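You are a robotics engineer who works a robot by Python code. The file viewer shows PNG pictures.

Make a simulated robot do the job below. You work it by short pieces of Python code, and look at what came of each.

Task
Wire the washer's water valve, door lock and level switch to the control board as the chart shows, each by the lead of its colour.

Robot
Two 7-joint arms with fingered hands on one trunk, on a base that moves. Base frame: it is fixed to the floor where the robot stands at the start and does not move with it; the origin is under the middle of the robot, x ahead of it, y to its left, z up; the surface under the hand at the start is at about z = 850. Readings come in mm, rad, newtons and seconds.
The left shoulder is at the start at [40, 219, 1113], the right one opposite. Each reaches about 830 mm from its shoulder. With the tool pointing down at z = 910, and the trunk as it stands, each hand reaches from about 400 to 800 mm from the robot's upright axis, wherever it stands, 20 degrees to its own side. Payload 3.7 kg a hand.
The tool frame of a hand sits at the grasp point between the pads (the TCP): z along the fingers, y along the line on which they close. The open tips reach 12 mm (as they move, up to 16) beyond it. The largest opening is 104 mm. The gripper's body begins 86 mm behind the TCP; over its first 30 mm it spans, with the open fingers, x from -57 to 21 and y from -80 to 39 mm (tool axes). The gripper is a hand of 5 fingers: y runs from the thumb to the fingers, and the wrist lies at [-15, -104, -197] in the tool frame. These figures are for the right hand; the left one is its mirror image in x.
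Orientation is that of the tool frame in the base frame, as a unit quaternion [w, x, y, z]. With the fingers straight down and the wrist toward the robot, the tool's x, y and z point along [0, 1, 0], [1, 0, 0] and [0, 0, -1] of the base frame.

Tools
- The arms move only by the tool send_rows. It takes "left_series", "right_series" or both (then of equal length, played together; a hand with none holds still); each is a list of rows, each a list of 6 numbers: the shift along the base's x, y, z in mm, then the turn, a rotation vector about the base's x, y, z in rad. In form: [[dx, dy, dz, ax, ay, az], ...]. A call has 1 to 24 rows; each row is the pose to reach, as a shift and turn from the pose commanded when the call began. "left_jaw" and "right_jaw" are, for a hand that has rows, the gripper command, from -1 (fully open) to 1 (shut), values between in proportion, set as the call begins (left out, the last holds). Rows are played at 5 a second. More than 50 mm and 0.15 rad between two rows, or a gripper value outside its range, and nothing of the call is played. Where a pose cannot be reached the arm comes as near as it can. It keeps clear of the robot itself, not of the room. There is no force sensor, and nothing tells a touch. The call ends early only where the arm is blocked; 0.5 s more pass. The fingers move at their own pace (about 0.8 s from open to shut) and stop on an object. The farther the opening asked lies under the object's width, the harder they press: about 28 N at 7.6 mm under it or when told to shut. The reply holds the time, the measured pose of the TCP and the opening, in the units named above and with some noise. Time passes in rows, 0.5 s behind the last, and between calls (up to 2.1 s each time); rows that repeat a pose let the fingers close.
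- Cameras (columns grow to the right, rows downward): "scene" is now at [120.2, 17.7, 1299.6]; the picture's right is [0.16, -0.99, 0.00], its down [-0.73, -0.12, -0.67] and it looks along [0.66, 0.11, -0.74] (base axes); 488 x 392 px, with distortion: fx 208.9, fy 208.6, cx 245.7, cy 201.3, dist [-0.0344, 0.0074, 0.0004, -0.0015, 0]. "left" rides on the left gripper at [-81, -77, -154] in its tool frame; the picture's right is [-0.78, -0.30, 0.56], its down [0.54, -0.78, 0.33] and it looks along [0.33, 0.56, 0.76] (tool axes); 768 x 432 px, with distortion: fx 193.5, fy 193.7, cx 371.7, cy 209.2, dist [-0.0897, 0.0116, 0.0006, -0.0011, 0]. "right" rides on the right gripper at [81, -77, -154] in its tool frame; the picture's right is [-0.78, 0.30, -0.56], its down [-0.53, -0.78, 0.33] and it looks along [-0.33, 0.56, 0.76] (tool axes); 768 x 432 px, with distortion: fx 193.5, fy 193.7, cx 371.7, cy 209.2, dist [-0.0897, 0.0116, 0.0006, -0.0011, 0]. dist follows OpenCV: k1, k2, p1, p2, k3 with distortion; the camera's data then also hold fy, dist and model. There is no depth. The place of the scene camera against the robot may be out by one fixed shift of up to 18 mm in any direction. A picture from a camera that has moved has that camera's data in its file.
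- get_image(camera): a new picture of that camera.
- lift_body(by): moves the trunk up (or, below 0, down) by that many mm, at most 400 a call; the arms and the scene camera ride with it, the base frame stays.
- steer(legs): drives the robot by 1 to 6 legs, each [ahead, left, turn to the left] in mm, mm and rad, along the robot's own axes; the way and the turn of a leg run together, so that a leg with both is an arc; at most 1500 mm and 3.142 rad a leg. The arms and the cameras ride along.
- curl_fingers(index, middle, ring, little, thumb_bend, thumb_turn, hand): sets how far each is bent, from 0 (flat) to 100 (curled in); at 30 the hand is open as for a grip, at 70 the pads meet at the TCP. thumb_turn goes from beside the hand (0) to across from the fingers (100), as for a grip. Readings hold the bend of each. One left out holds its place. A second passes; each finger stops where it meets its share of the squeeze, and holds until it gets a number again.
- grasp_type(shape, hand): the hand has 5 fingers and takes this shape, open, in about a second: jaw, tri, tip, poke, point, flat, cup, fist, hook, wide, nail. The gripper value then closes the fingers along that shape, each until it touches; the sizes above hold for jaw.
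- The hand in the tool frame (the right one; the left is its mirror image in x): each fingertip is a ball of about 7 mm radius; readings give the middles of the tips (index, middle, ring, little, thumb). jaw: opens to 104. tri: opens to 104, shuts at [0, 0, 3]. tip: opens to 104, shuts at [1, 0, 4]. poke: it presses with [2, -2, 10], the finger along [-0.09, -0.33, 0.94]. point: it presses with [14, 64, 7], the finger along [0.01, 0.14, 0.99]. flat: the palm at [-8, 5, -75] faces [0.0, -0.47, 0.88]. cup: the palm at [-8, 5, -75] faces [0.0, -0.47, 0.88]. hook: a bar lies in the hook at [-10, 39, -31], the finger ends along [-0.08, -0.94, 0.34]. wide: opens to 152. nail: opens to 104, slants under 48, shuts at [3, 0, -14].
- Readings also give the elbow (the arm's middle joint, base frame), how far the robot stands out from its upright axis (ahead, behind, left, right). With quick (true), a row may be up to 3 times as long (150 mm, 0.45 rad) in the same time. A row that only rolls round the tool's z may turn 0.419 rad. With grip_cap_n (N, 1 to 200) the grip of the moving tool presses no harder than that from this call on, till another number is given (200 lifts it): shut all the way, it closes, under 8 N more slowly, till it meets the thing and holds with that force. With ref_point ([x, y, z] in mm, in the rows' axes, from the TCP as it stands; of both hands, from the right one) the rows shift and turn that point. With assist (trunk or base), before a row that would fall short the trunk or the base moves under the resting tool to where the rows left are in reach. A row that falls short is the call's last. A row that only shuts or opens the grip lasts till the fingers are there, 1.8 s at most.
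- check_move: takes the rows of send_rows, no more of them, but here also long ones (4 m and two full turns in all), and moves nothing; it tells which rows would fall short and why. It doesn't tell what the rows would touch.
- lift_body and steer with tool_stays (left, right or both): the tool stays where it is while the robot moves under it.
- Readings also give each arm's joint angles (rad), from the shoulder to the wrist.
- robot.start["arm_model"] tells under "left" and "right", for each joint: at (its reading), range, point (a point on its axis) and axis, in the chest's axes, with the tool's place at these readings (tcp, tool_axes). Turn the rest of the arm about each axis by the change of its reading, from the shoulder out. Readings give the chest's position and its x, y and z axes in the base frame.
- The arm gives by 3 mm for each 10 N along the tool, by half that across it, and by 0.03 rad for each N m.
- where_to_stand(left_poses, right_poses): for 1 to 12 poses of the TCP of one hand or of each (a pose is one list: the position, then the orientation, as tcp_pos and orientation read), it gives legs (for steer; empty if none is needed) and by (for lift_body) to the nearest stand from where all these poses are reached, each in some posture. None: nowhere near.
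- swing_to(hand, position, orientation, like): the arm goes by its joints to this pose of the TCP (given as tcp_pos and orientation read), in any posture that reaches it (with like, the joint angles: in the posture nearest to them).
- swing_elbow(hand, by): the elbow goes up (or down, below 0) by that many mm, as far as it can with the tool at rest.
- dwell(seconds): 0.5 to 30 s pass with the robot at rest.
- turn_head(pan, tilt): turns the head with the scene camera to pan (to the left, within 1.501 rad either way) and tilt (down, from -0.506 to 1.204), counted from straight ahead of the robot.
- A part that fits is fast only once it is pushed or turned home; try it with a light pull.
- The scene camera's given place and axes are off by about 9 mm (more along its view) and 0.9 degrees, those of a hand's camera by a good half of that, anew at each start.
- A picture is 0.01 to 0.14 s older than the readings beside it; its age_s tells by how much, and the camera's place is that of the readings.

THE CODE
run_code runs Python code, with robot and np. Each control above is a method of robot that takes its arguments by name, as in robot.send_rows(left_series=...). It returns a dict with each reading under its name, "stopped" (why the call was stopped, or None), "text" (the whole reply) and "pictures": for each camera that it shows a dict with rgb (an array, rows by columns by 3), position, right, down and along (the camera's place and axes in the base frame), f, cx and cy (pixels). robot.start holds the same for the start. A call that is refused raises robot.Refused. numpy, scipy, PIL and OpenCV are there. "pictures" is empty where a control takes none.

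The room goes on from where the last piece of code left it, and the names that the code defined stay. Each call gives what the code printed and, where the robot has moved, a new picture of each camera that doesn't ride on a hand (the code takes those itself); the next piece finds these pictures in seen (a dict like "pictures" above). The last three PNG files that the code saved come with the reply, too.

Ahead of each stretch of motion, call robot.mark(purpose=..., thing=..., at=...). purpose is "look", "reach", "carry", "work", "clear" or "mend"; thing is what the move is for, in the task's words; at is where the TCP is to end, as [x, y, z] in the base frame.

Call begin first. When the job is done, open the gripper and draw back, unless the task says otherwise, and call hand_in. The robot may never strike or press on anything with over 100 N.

Request:
begin()

```text
The code runs in /workdir/runs/start0.
clock: 0.0
left_tcp_pos: [456.2, 347.7, 1173.9]
left_orientation: [0.001, 0.707, 0.708, -0.001]
left_gripper_width: 103.3
left_shape: jaw
left_bend: [30.0, 30.0, 30.0, 30.0, 30.0, 97.0]
left_fingertips: [[-6.2, 57.7, 3.5], [10.8, 58.8, 4.3], [27.9, 60.2, 0.3], [42.8, 56.3, -18.6], [0.4, -59.6, 1.9]]
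left_joint angles: [-0.223, 2.143, 0.674, 1.717, 1.899, -1.258, 0.501]
left_elbow: [94.4, 480.9, 1287.3]
right_tcp_pos: [425.3, -19.8, 1132.6]
right_orientation: [0.0, 0.707, 0.707, -0.002]
right_gripper_width: 103.6
right_shape: jaw
right_bend: [30.0, 30.0, 30.0, 30.0, 30.0, 97.0]
right_fingertips: [[6.3, 57.9, 3.0], [-10.9, 58.9, 3.8], [-28.0, 59.6, -0.6], [-42.7, 56.6, -19.3], [0.1, -57.8, 2.0]]
right_joint angles: [2.302, 0.4, -1.651, 1.85, -1.508, 1.503, -1.695]
right_elbow: [263.9, -323.8, 1314.9]
trunk travel left (down, up): [-350.0, 121.0]
robot x, y, heading: [0.9, 2.3, -0.003]
stands out: [532.0, 374.0, 558.0, 381.0]
chest position: [0.4, 2.6, 1113.5]
chest axes: [[1.0, 0.0, -0.0012], [0.0, 1.0, -0.0014], [0.0012, 0.0014, 1.0]]
head pan, tilt: [0.161, 0.831]
at 0 s; pictures: scene
```

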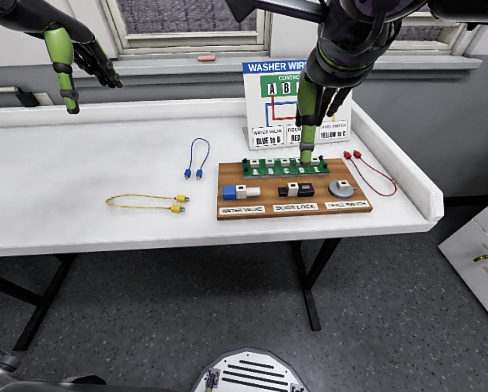

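```python
from PIL import Image
import cv2, json
print({k:v for k,v in robot.start.items() if k not in('pictures','text')})
P={}
for c in ['scene','left','right']:
    r=robot.get_image(camera=c)
    p=r['pictures'][c]; P[c]=p
    print(c,{k:v for k,v in p.items() if k!='rgb'})
    im=Image.fromarray(p['rgb'])
    s=3 if c=='scene' else 2
    im.resize((im.width*s,im.height*s),Image.LANCZOS).save(f'{c}.png')
```

```text
{'stopped': None, 'clock': 0.0, 'left_tcp_pos': [456.2, 347.7, 1173.9], 'left_orientation': [0.001, 0.707, 0.708, -0.001], 'left_gripper_width': 103.3, 'left_shape': 'jaw', 'left_bend': [30.0, 30.0, 30.0, 30.0, 30.0, 97.0], 'left_fingertips': [[-6.2, 57.7, 3.5], [10.8, 58.8, 4.3], [27.9, 60.2, 0.3], [42.8, 56.3, -18.6], [0.4, -59.6, 1.9]], 'left_joint angles': [-0.223, 2.143, 0.674, 1.717, 1.899, -1.258, 0.501], 'left_elbow': [94.4, 480.9, 1287.3], 'right_tcp_pos': [425.3, -19.8, 1132.6], 'right_orientation': [0.0, 0.707, 0.707, -0.002], 'right_gripper_width': 103.6, 'right_shape': 'jaw', 'right_bend': [30.0, 30.0, 30.0, 30.0, 30.0, 97.0], 'right_fingertips': [[6.3, 57.9, 3.0], [-10.9, 58.9, 3.8], [-28.0, 59.6, -0.6], [-42.7, 56.6, -19.3], [0.1, -57.8, 2.0]], 'right_joint angles': [2.302, 0.4, -1.651, 1.85, -1.508, 1.503, -1.695], 'right_elbow': [263.9, -323.8, 1314.9], 'trunk travel left (down, up)': [-350.0, 121.0], 'robot x, y, heading': [0.9, 2.3, -0.003], 'stands out': [532.0, 374.0, 558.0, 381.0], 'chest position': [0.4, 2.6, 1113.5], 'chest axes': [[1.0, 0.0, -0.0012], [0.0, 1.0, -0.0014], [0.0012, 0.0014, 1.0]], 'head pan, tilt': [0.161, 0.831], 'arm_model': {'left': {'at': [-0.2241, 2.14326, 0.673, 1.71671, 1.89944, -1.25786, 0.50143], 'range': [[-1.15192, 2.96706], [-0.40143, 2.56563], [-2.56563, 2.56563], [0.03491, 2.51327], [-2.86234, 2.86234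], [-2.00713, 2.00713], [-3.00197, 3.00197]], 'point': [[38.7, 149.1, 0.8], [38.7, 217.6, 0.9], [50.1, 297.5, 51.3], [94.2, 477.2, 175.6], [179.0, 450.1, 211.2], [348.5, 359.2, 262.4], [381.7, 359.3, 218.5]], 'axis': [[0.0, -1.0, -0.0014], [0.9753, 0.0003, -0.2211], [-0.1198, -0.8398, -0.5295], [0.4626, 0.4247, -0.7782], [-0.8517, 0.4567, -0.2571], [-0.3823, -0.877, -0.2911], [-0.6033, -0.0018, 0.7975]], 'slides': [False, False, False, False, False, False, False], 'tcp': [453.3, 344.6, 65.3], 'tool_axes': [[-0.0011, 1.0, 0.0014], [1.0, 0.0011, 0.0018], [0.0018, 0.0014, -1.0]]}, 'right': {'at': [2.30296, 0.39951, -1.65161, 1.85057, -1.50744, 1.50325, -1.69541], 'range': [[-1.15192, 2.96706], [-0.40143, 2.56563], [-2.56563, 2.56563], [0.03491, 2.51327], [-2.86234, 2.86234], [-2.00713, 2.00713], [-3.00197, 3.00197]], 'point': [[38.7, -152.1, 0.4], [38.7, -220.7, 0.3], [103.8, -257.8, 59.0], [262.6, -325.9, 199.8], [290.8, -235.6, 214.9], [318.6, -38.5, 219.4], [351.8, -38.4, 175.5]], 'axis': [[0.0, -1.0, -0.0014], [0.6693, 0.001, -0.743], [0.6845, -0.3898, 0.6161], [-0.6438, 0.0733, 0.7617], [0.1397, 0.9899, 0.0228], [-0.7916, 0.1255, -0.598], [0.603, 0.0014, -0.7978]], 'slides': [False, False, False, False, False, False, False], 'tcp': [423.3, -23.2, 22.3], 'tool_axes': [[0.0001, 1.0, 0.0019], [1.0, -0.0001, 0.0014], [0.0014, 0.0019, -1.0]]}}}
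scene {'position': array([ 120.2,   17.7, 1299.6]), 'right': array([ 0.1597, -0.9872,  0.0012]), 'down': array([-0.7302, -0.1189, -0.6728]), 'along': array([ 0.6643,  0.1066, -0.7398]), 'f': 208.9, 'cx': 245.7, 'cy': 201.3, 'fy': 208.6, 'dist': array([-0.0344,  0.0074,  0.0004, -0.0015,  0.    ]), 'model': 'radial', 'age_s': 0.12}
left {'position': array([ 378.5,  267.5, 1329.9]), 'right': array([-0.2963, -0.7772, -0.5551]), 'down': array([-0.7773,  0.534 , -0.3327]), 'along': array([ 0.555 ,  0.333 , -0.7623]), 'f': 193.5, 'cx': 371.7, 'cy': 209.2, 'fy': 193.7, 'dist': array([-0.0897,  0.0116,  0.0006, -0.0011,  0.    ]), 'model': 'radial', 'age_s': 0.123}
right {'position': array([ 348.9,   62.9, 1287.6]), 'right': array([ 0.2962, -0.7758,  0.5572]), 'down': array([-0.7774, -0.5347, -0.3312]), 'along': array([ 0.5549, -0.335 , -0.7615]), 'f': 193.5, 'cx': 371.7, 'cy': 209.2, 'fy': 193.7, 'dist': array([-0.0897,  0.0116,  0.0006, -0.0011,  0.    ]), 'model': 'radial', 'age_s': 0.113}
at 0 s; pictures: scene.png, left.png, right.png
```

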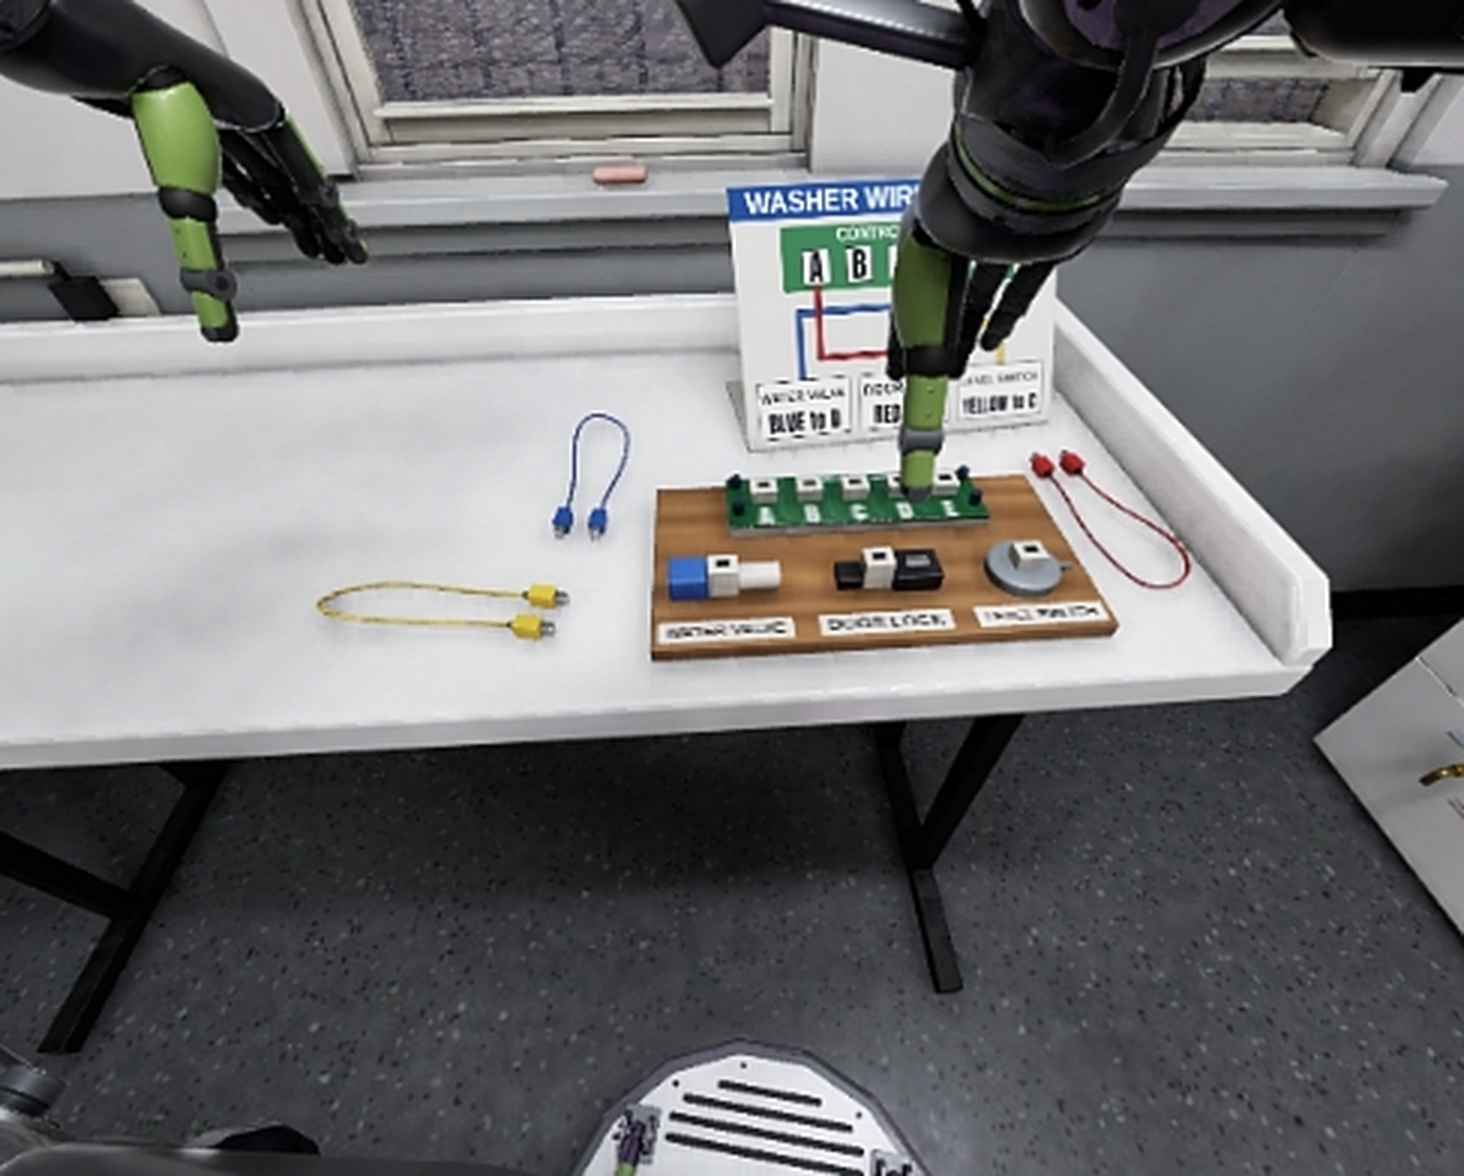

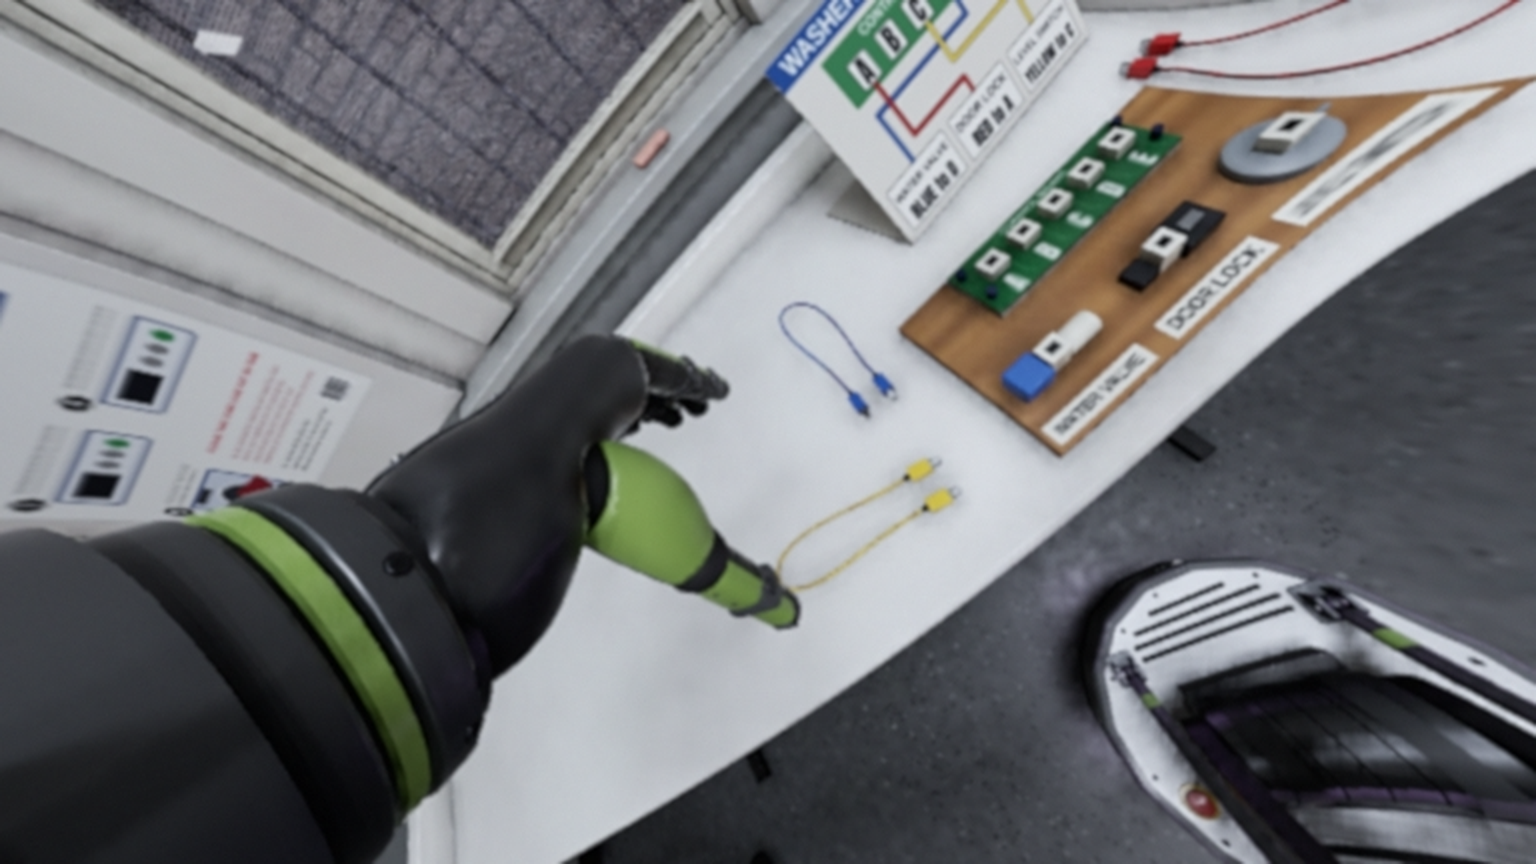

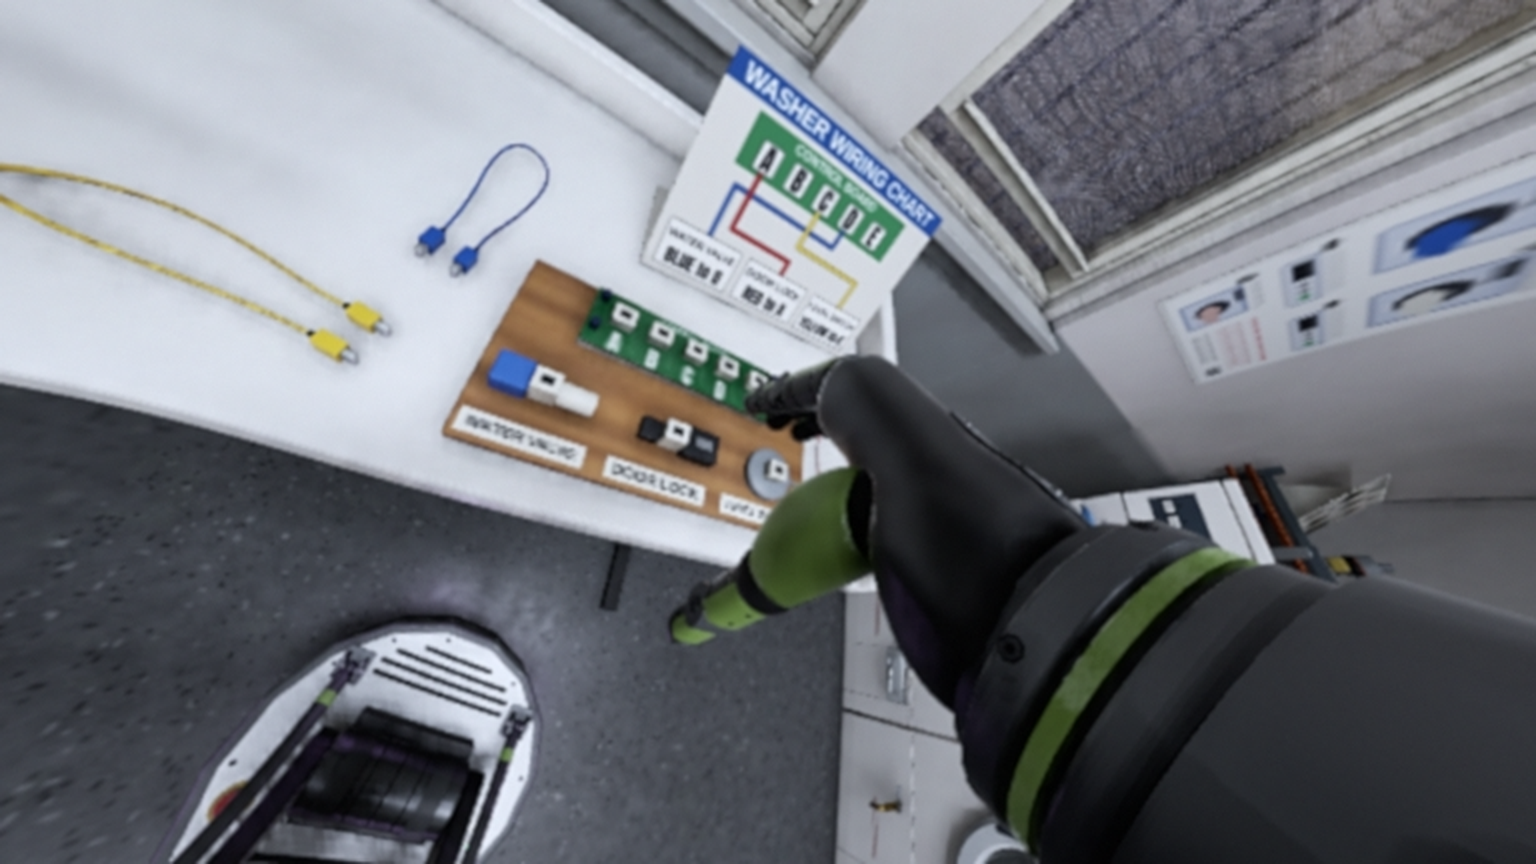

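```python
from scipy.spatial.transform import Rotation as Rot
from scipy.optimize import least_squares
def grab(c,n=6):
    ps=[robot.get_image(camera=c) for i in range(n)]
    p=dict(ps[-1]['pictures'][c])
    p['rgb']=np.mean([q['pictures'][c]['rgb'].astype(np.float32) for q in ps],0)
    for k in ['position','right','down','along']:
        p[k]=np.mean([q['pictures'][c][k] for q in ps],0)
    p['read']={k:v for k,v in ps[-1].items() if k not in('pictures','text')}
    for h in ['left','right']:
        if h+'_tcp_pos' in ps[-1]:
            p[h+'_pos']=np.mean([q[h+'_tcp_pos'] for q in ps],0)
            qs=np.array([q[h+'_orientation'] for q in ps]); qs*=np.sign(qs@qs[0])[:,None]
            p[h+'_q']=qs.mean(0)
            p[h+'_tips']=np.mean([q[h+'_fingertips'] for q in ps],0)
    return p
def crop(p,x0,y0,x1,y1,s,name,grid=10,pts=None,gain=1.0):
    a=np.clip(p['rgb']*gain,0,255).astype(np.float32)
    M=np.array([[s,0,(-x0+0.0)*s],[0,s,(-y0+0.0)*s]],float)
    b=cv2.warpAffine(a,M,(int((x1-x0)*s),int((y1-y0)*s)),flags=cv2.INTER_CUBIC)
    b=np.clip(b,0,255).astype(np.uint8).copy()
    if grid:
        for x in range(int(np.ceil(x0/grid))*grid,int(x1),grid):
            X=int((x-x0)*s); cv2.line(b,(X,0),(X,8),(255,0,255),1); cv2.putText(b,str(x),(X+2,20),0,0.4,(255,0,255),1)
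        for y in range(int(np.ceil(y0/grid))*grid,int(y1),grid):
            Y=int((y-y0)*s); cv2.line(b,(0,Y),(8,Y),(255,0,255),1); cv2.putText(b,str(y),(10,Y+4),0,0.4,(255,0,255),1)
    if pts is not None:
        for u,v in pts:
            cv2.drawMarker(b,(int(round((u-x0)*s)),int(round((v-y0)*s))),(255,0,255),cv2.MARKER_CROSS,9,1)
    if name: Image.fromarray(b).save(name)
    return b
def Kof(p): return np.array([[p['f'],0,p['cx']],[0,p['fy'],p['cy']],[0,0,1]])
def Rof(p):
    R=np.array([p['right'],p['down'],p['along']]).T
    u,_,vt=np.linalg.svd(R); return u@vt
def proj(p,X):
    X=np.atleast_2d(X).astype(float); c=(X-p['position'])@Rof(p)
    x=c[:,0]/c[:,2]; y=c[:,1]/c[:,2]; k1,k2,p1,p2,k3=p['dist']; r2=x*x+y*y
    d=1+k1*r2+k2*r2*r2
    xd=x*d+2*p1*x*y+p2*(r2+2*x*x); yd=y*d+p1*(r2+2*y*y)+2*p2*x*y
    return np.c_[p['f']*xd+p['cx'],p['fy']*yd+p['cy']]
def ray(p,u,v):
    xy=cv2.undistortPointsIter(np.array([[[u,v]]],float),Kof(p),np.array(p['dist']),None,None,(3,200,1e-9))[0,0]
    d=Rof(p)@np.array([xy[0],xy[1],1]); return d/np.linalg.norm(d)
def onz(p,u,v,z):
    d=ray(p,u,v); return p['position']+d*(z-p['position'][2])/d[2]
def tri(obs):
    A=np.zeros((3,3));b=np.zeros(3)
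    for p,u,v in obs:
        d=ray(p,u,v);M=np.eye(3)-np.outer(d,d);A+=M;b+=M@p['position']
    X=np.linalg.solve(A,b)
    return X,[np.round(proj(p,X)[0]-[u,v],1) for p,u,v in obs]
np.set_printoptions(precision=2,suppress=True,linewidth=150)
S0=grab('scene',10);L0=grab('left',10);R0=grab('right',10)
print(S0['read'].keys(), S0['read']['clock'],R0['read']['clock'])
crop(S0,205,140,405,230,7.5,'a.png')
crop(R0,140,100,410,270,5.5,'b.png')
crop(L0,410,5,700,270,4.5,'c.png')
```

```text
Traceback (most recent call last):
  File "code2", line 56, in <module>
    print(S0['read'].keys(), S0['read']['clock'],R0['read']['clock'])
                             ~~~~~~~~~~^^^^^^^^^
KeyError: 'clock'
at 0 s; pictures: none, as the robot has not moved
```

```python
print(S0['read'], r['text'])
crop(S0,205,140,405,230,7.5,'a.png')
crop(R0,140,100,410,270,5.5,'b.png')
crop(L0,410,5,700,270,4.5,'c.png')
```

```text
{'stopped': None, 'taken': ''} taken
at 0 s; pictures: a.png, b.png, c.png
```

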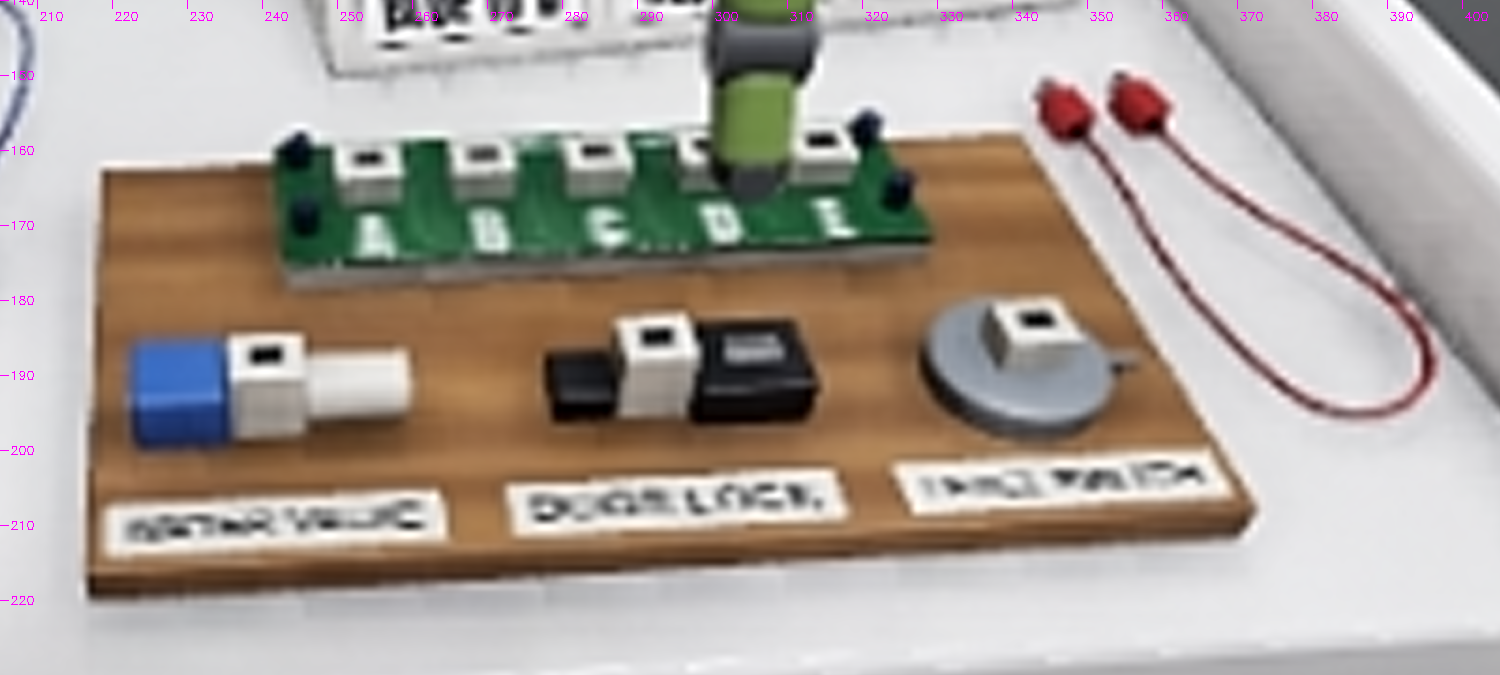

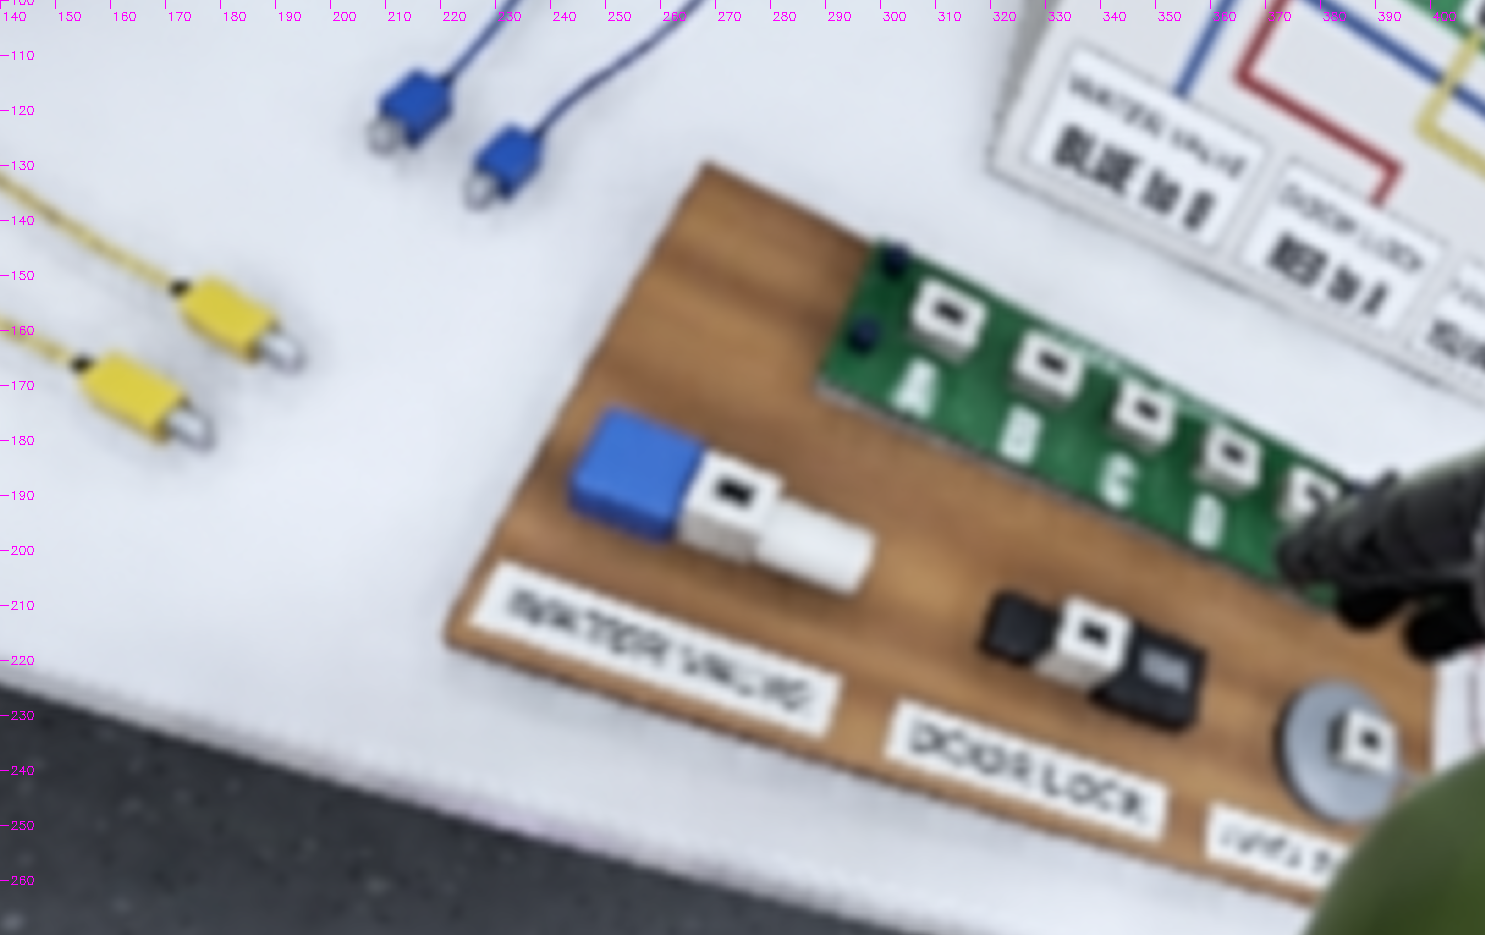

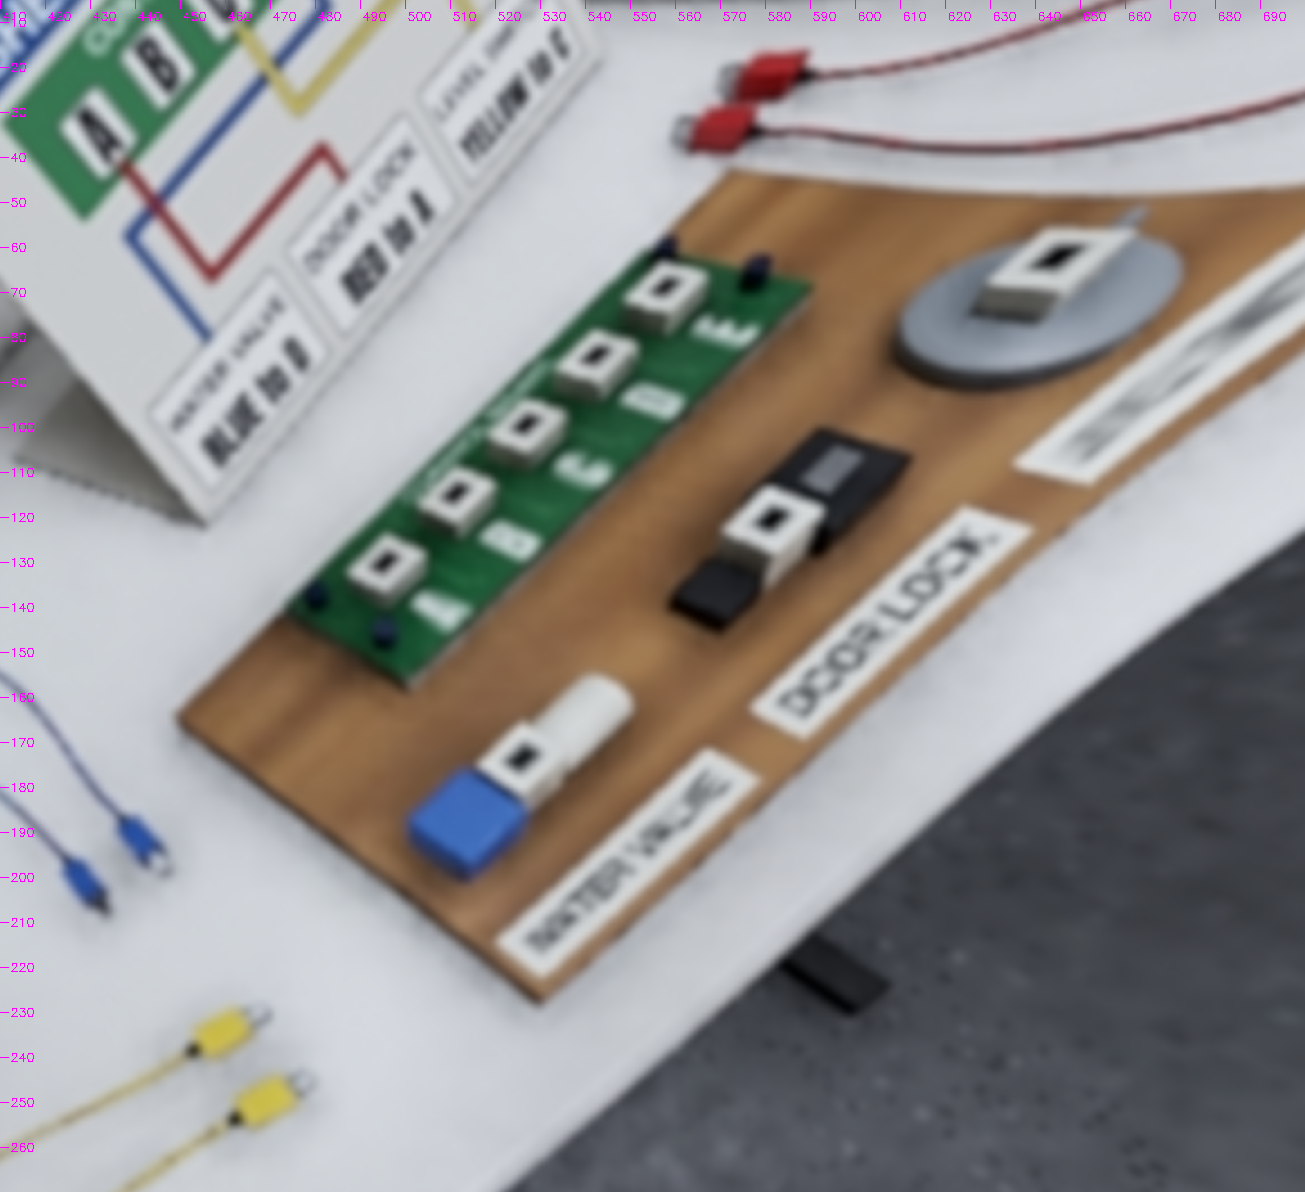

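```python
def cv(o,s,d): return {k:(o[0]+v[0]/s,o[1]+v[1]/s) for k,v in d.items()}
oS=cv((205,140),7.5,dict(A=(369,158),B=(482,154),C=(596,151),E=(820,141),WV=(266,355),DL=(657,336),LS=(1037,320),FL=(103,171),NL=(88,575),NR=(1256,509),FR=(1021,133),r1c=(1088,137),r2c=(1160,130),r1=(1064,111),r2=(1139,103)))
oR=cv((140,100),5.5,dict(A=(949,313),B=(1052,364),C=(1146,412),D=(1234,454),WV=(735,491),DL=(1094,634),LS=(1370,740),FL=(707,161),NL=(444,632),y1c=(179,289),y2c=(81,364),y1=(228,320),y2=(133,398),b1=(415,107),b2=(509,162),b1c=(447,79),b2c=(541,133)))
oL=cv((410,5),4.5,dict(A=(386,563),B=(457,494),C=(526,425),D=(597,356),E=(666,287),WV=(522,759),DL=(773,520),LS=(1056,258),FL=(179,716),NL=(540,997),FR=(733,170),y1c=(193,1051),y2c=(234,1118),y1=(223,1034),y2=(266,1100),b1=(86,881),b2=(140,838),r1=(722,129),r2=(770,74),r1c=(758,131),r2c=(808,75)))
for k in list(dict.fromkeys(list(oS)+list(oR)+list(oL))):
    obs=[(p,*o[k]) for p,o in((S0,oS),(R0,oR),(L0,oL)) if k in o]
    if len(obs)>1:
        X,e=tri(obs);print(k,X,e, tri([(R0,*oR[k]),(L0,*oL[k])])[0] if k in oR and k in oL else '')
crop(S0,95,130,225,225,10,'a.png')
crop(R0,140,100,250,195,12,'b.png')
crop(L0,410,175,490,265,12,'c.png')
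```

```text
A [678.97  81.86 883.43] [array([-0.8, -0.9]), array([ 3.2, -0.1]), array([0.4, 3.4])] [668.98  85.98 899.  ]
B [689.31  31.72 884.16] [array([-0.4, -1. ]), array([ 2.6, -0.4]), array([0.2, 3.6])] [680.4   36.29 898.  ]
C [700.69 -18.66 883.6 ] [array([-0.1, -0.9]), array([ 2.4, -0.7]), array([0.3, 3.9])] [692.41 -13.5  896.26]
E [ 726.03 -121.27  885.46] [array([ 1.1, -1.4]), array([-0.5,  2.8])] 
WV [545.46 105.47 885.04] [array([-1.5, -0.7]), array([4.1, 0. ]), array([0.6, 2.9])] [539.7  109.49 899.8 ]
DL [576.5  -44.05 888.1 ] [array([-0.7, -0.5]), array([ 2.9, -0.9]), array([0.4, 3.5])] [570.92 -37.41 900.21]
LS [ 609.19 -193.11  889.28] [array([-0. , -0.4]), array([ 2.1, -1.3]), array([-0.2,  4.5])] [ 604.98 -186.47  897.56]
FL [696.62 210.57 848.27] [array([-1. , -1.1]), array([3.3, 0.6]), array([0.4, 2.7])] [685.11 210.79 866.72]
NL [456.24 157.85 849.95] [array([-2.2, -0.6]), array([ 5.4, -0.2]), array([1.1, 2.5])] [453.08 161.   865.86]
FR [ 793.21 -228.55  854.86] [array([ 1. , -1.3]), array([-0.6,  2.6])] 
r1c [ 818.66 -270.35  840.41] [array([ 1.1, -1.4]), array([-0.7,  2.9])] 
r2c [ 828.42 -306.84  842.87] [array([ 1.2, -1.6]), array([-1. ,  3.4])] 
r1 [ 831.86 -259.09  845.82] [array([ 1.2, -1.5]), array([-0.7,  3. ])] 
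r2 [ 843.26 -297.55  847.59] [array([ 1.2, -1.5]), array([-0.9,  3.3])] 
D [702.36 -62.48 897.71] [array([ 1.8, -1.7]), array([1. , 2.9])] [702.36 -62.48 897.71]
y1c [511.43 305.4  857.16] [array([ 2.4, -1.9]), array([1. , 2.2])] [511.43 305.4  857.16]
y2c [471.12 304.53 859.45] [array([ 2.7, -2.1]), array([1.1, 2.4])] [471.12 304.53 859.45]
y1 [512.05 287.93 855.16] [array([ 2.4, -2. ]), array([1. , 2.3])] [512.05 287.93 855.16]
y2 [471.41 286.83 857.52] [array([ 2.9, -2.3]), array([1.2, 2.6])] [471.41 286.83 857.52]
b1 [630.84 308.12 855.56] [array([ 2.2, -2. ]), array([1. , 2.2])] [630.84 308.12 855.56]
b2 [635.62 268.61 854.36] [array([ 2.3, -2.2]), array([1.1, 2.5])] [635.62 268.61 854.36]
at 0 s; pictures: a.png, b.png, c.png
```

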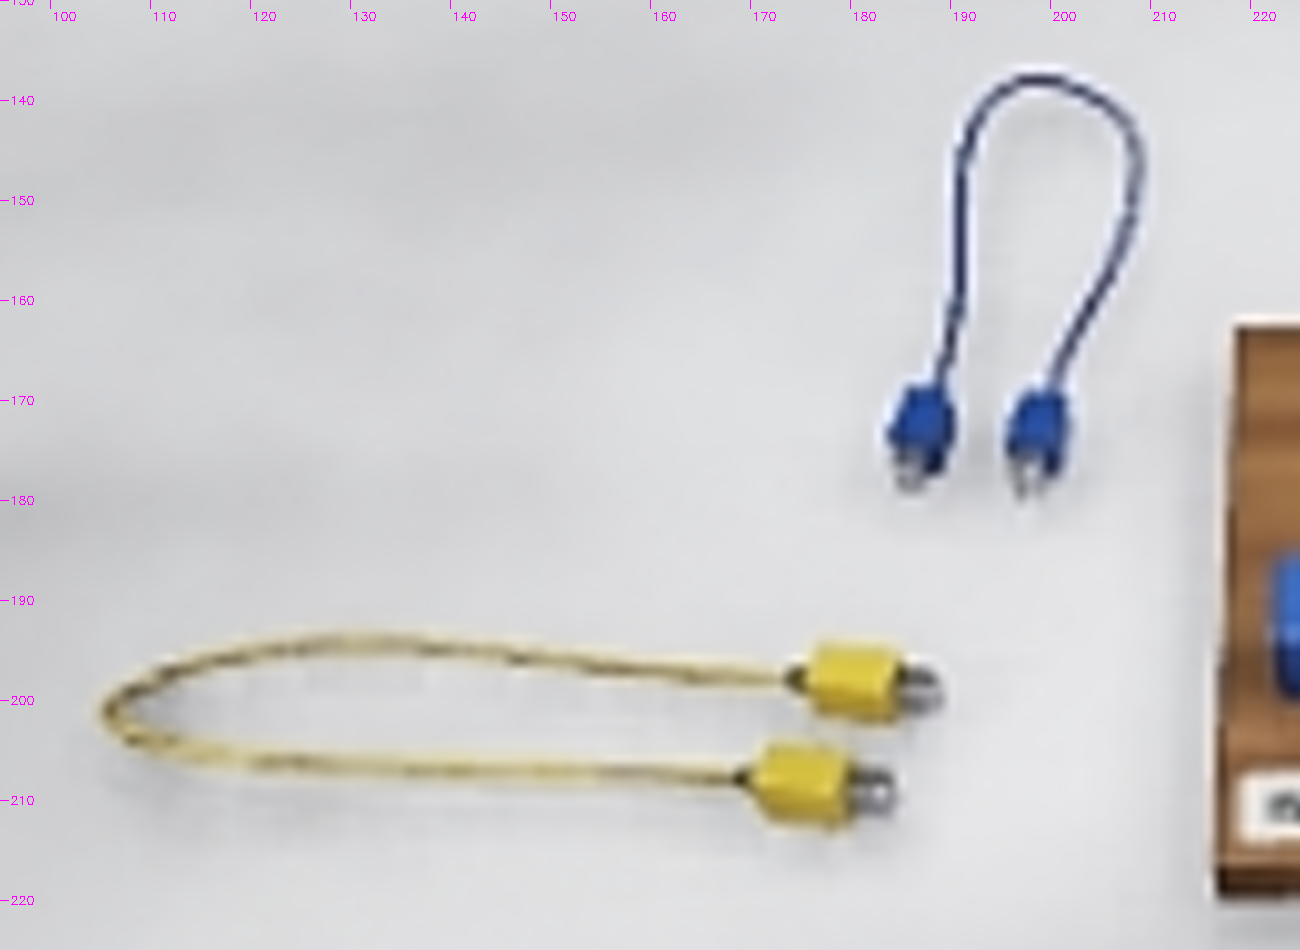

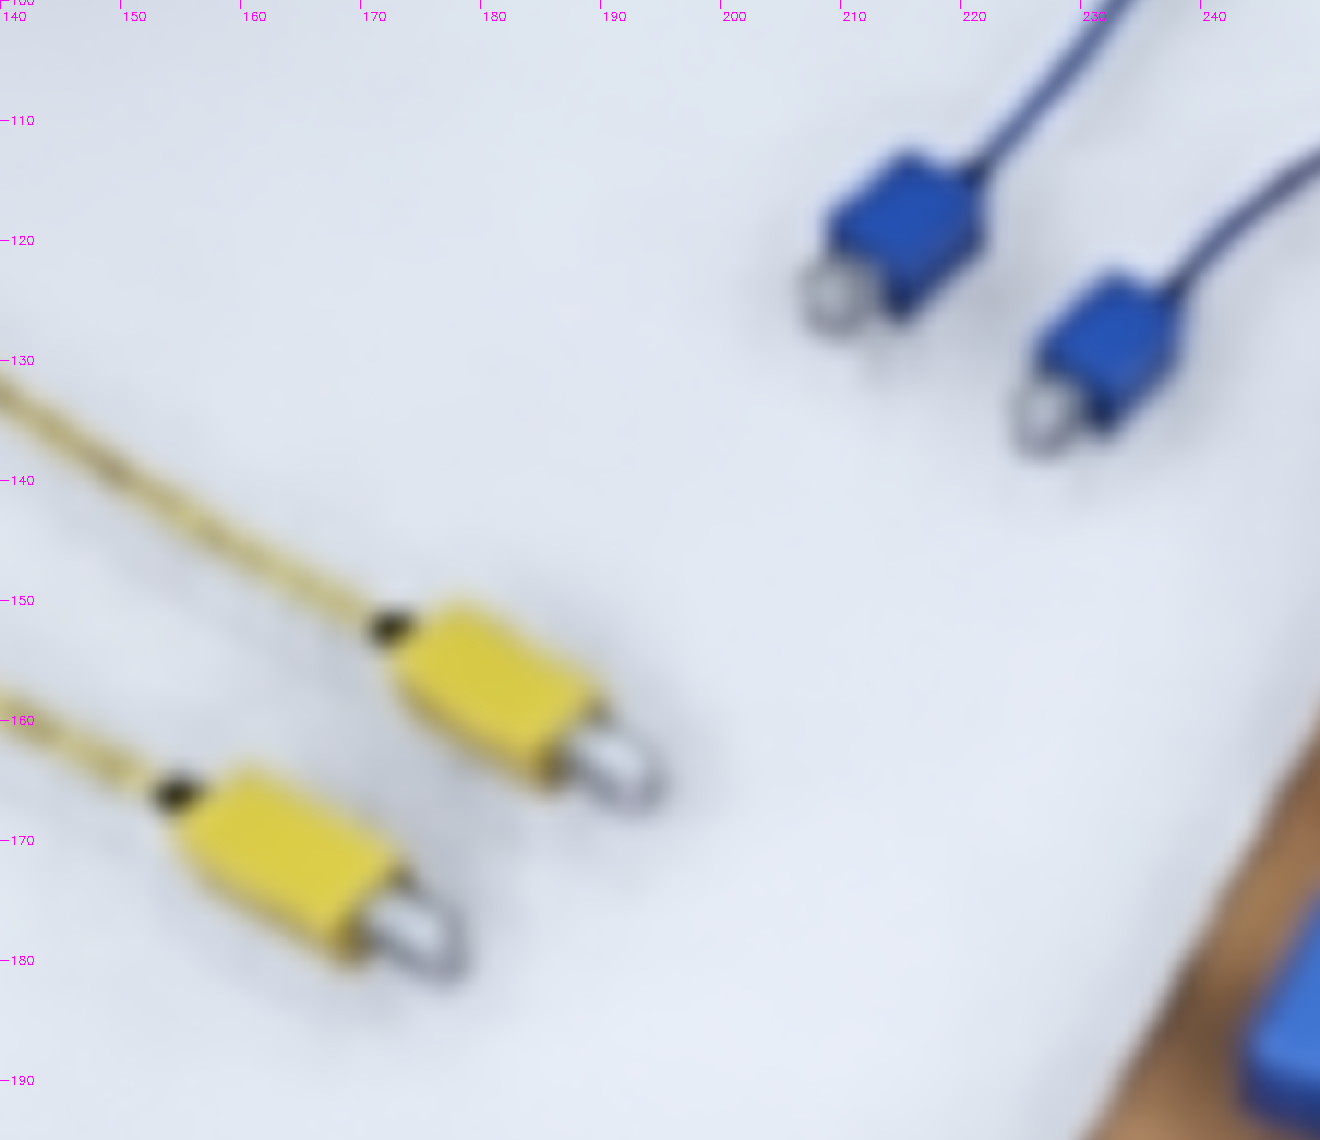

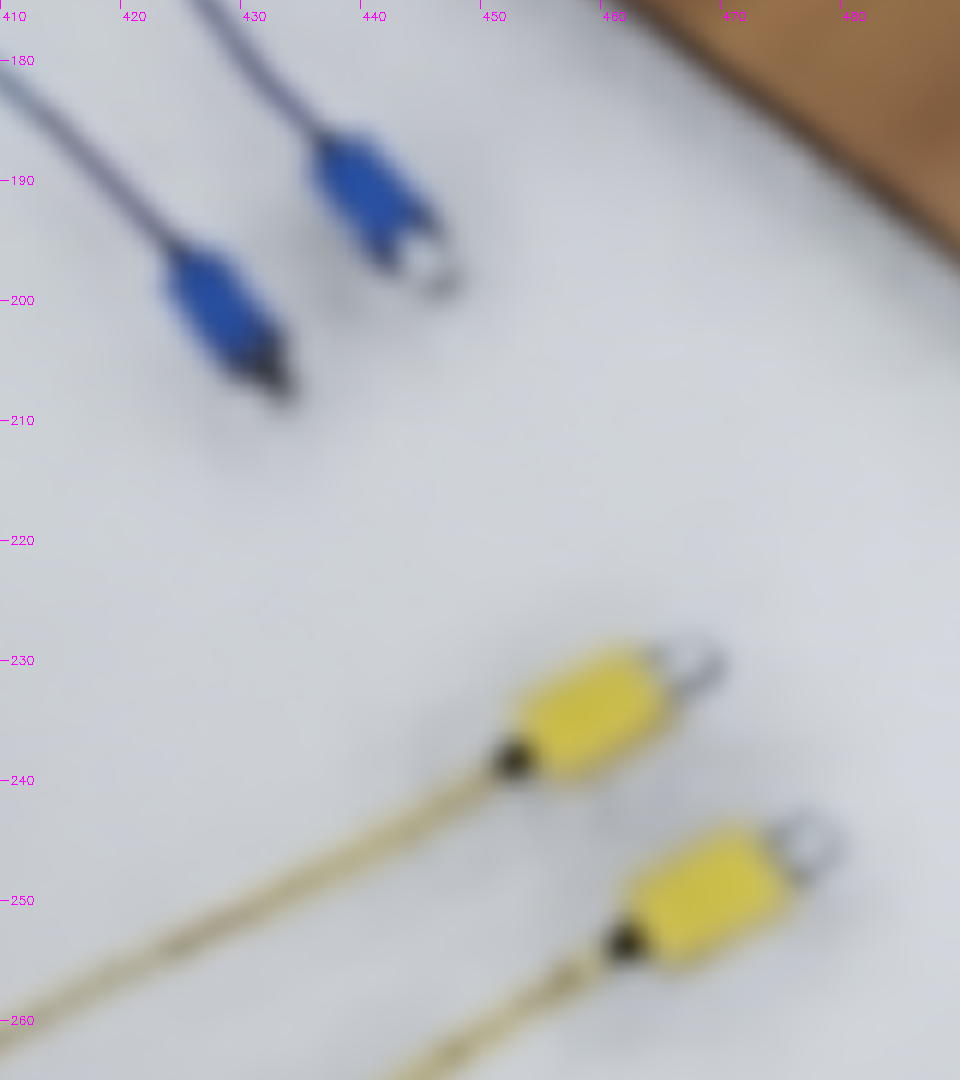

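```python
oS.update(cv((95,130),10,dict(y1c=(796,679),y2c=(744,779),y1=(853,684),y2=(801,786),b1=(922,428),b2=(1039,432))))
def corr(p,x):
    # x: 3 shift (camera axes), 3 rotvec (camera axes)
    q=dict(p);R=Rof(p);q['position']=p['position']+R@x[:3];R2=R@Rot.from_rotvec(x[3:6]).as_matrix()
    q['right'],q['down'],q['along']=R2.T;return q
views=[('scene',S0,oS),('right',R0,oR),('left',L0,oL)]
names=[k for k in dict.fromkeys(list(oS)+list(oR)+list(oL)) if sum(k in o for _,_,o in views)>1]
X0=np.array([tri([(p,*o[k]) for _,p,o in views if k in o])[0] for k in names])
def res(x):
    c={'scene':x[0:6],'right':x[6:12],'left':x[12:18]};X=dict(zip(names,x[18:].reshape(-1,3)));r=[]
    for n,p,o in views:
        q=corr(p,c[n]);ks=[k for k in o if k in X]
        r+=list(((proj(q,[X[k] for k in ks])-[o[k] for k in ks])/0.3).ravel())
        r+=list(c[n][:3]/(10 if n=='scene' else 3.5))+list(c[n][3:]/(0.01 if n=='scene' else 0.006))
    for g in (['A','B','C','D','E'],['FL','NL','FR'],['y1','y2','b1','b2','r1','r2','y1c','y2c','r1c','r2c']):
        z=np.array([X[k][2] for k in g]);r+=list((z-z.mean())/(0.3 if len(g)<6 else 1.5))
    r.append((X['y1'][2]-856)/4)
    return np.array(r)
sol=least_squares(res,np.r_[np.zeros(18),X0.ravel()],x_scale='jac')
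CAL={'scene':sol.x[:6],'right':sol.x[6:12],'left':sol.x[12:18]}
for k,v in CAL.items():print(k,v[:3],np.degrees(v[3:]))
LM=dict(zip(names,sol.x[18:].reshape(-1,3)))
for k in LM:print(k,LM[k])
print(np.sqrt(np.mean(sol.fun**2)))
Sc=corr(S0,CAL['scene']);Rc=corr(R0,CAL['right']);Lc=corr(L0,CAL['left'])
def ortho(p,z,x0,x1,y0,y1,s,name=None):
    xs=np.arange(x1,x0,-1/s);ys=np.arange(y1,y0,-1/s)
    YY,XX=np.meshgrid(ys,xs);uv=proj(p,np.c_[XX.ravel(),YY.ravel(),np.full(XX.size,z)]).reshape(*XX.shape,2).astype(np.float32)
    b=np.clip(cv2.remap(p['rgb'].astype(np.float32),uv[...,0],uv[...,1],cv2.INTER_CUBIC),0,255).astype(np.uint8).copy()
    g=50 if s<4 else 10
    for x in range(int(np.ceil(x0/g))*g,int(x1),g):
        Y=int((x1-x)*s);cv2.line(b,(0,Y),(8,Y),(255,0,255));cv2.putText(b,str(x),(10,Y+4),0,0.4,(255,0,255))
    for y in range(int(np.ceil(y0/g))*g,int(y1),g):
        X=int((y1-y)*s);cv2.line(b,(X,0),(X,8),(255,0,255));cv2.putText(b,str(y),(X-10,20),0,0.4,(255,0,255))
    if name:Image.fromarray(b).save(name)
    return b
ortho(Sc,851,330,1150,-520,650,1.25,'a.png');ortho(Lc,851,330,1150,-520,650,1.25,'b.png');
crop(R0,60,280,330,432,5,'c.png',gain=2);
```

```text
scene [-11.82  -4.8   -7.  ] [0.29 0.27 0.59]
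right [ 1.51 -1.82  0.65] [ 0.3   0.3  -0.12]
left [ 2.15  1.41 -0.22] [-0.53  0.19  0.23]
A [667.2   85.73 899.32]
B [677.81  36.78 899.33]
C [688.5  -11.97 899.27]
E [ 710.19 -109.74  899.34]
WV [538.67 108.98 899.66]
DL [569.79 -37.21 900.82]
LS [ 603.33 -184.78  899.3 ]
FL [684.03 210.4  865.7 ]
NL [452.09 160.25 865.58]
FR [ 778.09 -216.76  865.69]
r1c [ 800.71 -255.62  853.86]
r2c [ 811.93 -293.07  854.54]
r1 [ 816.49 -247.56  856.27]
r2 [ 828.99 -286.63  856.53]
y1c [510.38 304.96 855.74]
y2c [470.31 304.69 856.35]
y1 [510.63 287.02 855.37]
y2 [470.27 286.71 855.8 ]
b1 [629.01 307.39 855.24]
b2 [633.38 267.79 854.75]
D [699.61 -61.36 899.33]
0.48086267904849456
at 0 s; pictures: a.png, b.png, c.png
```

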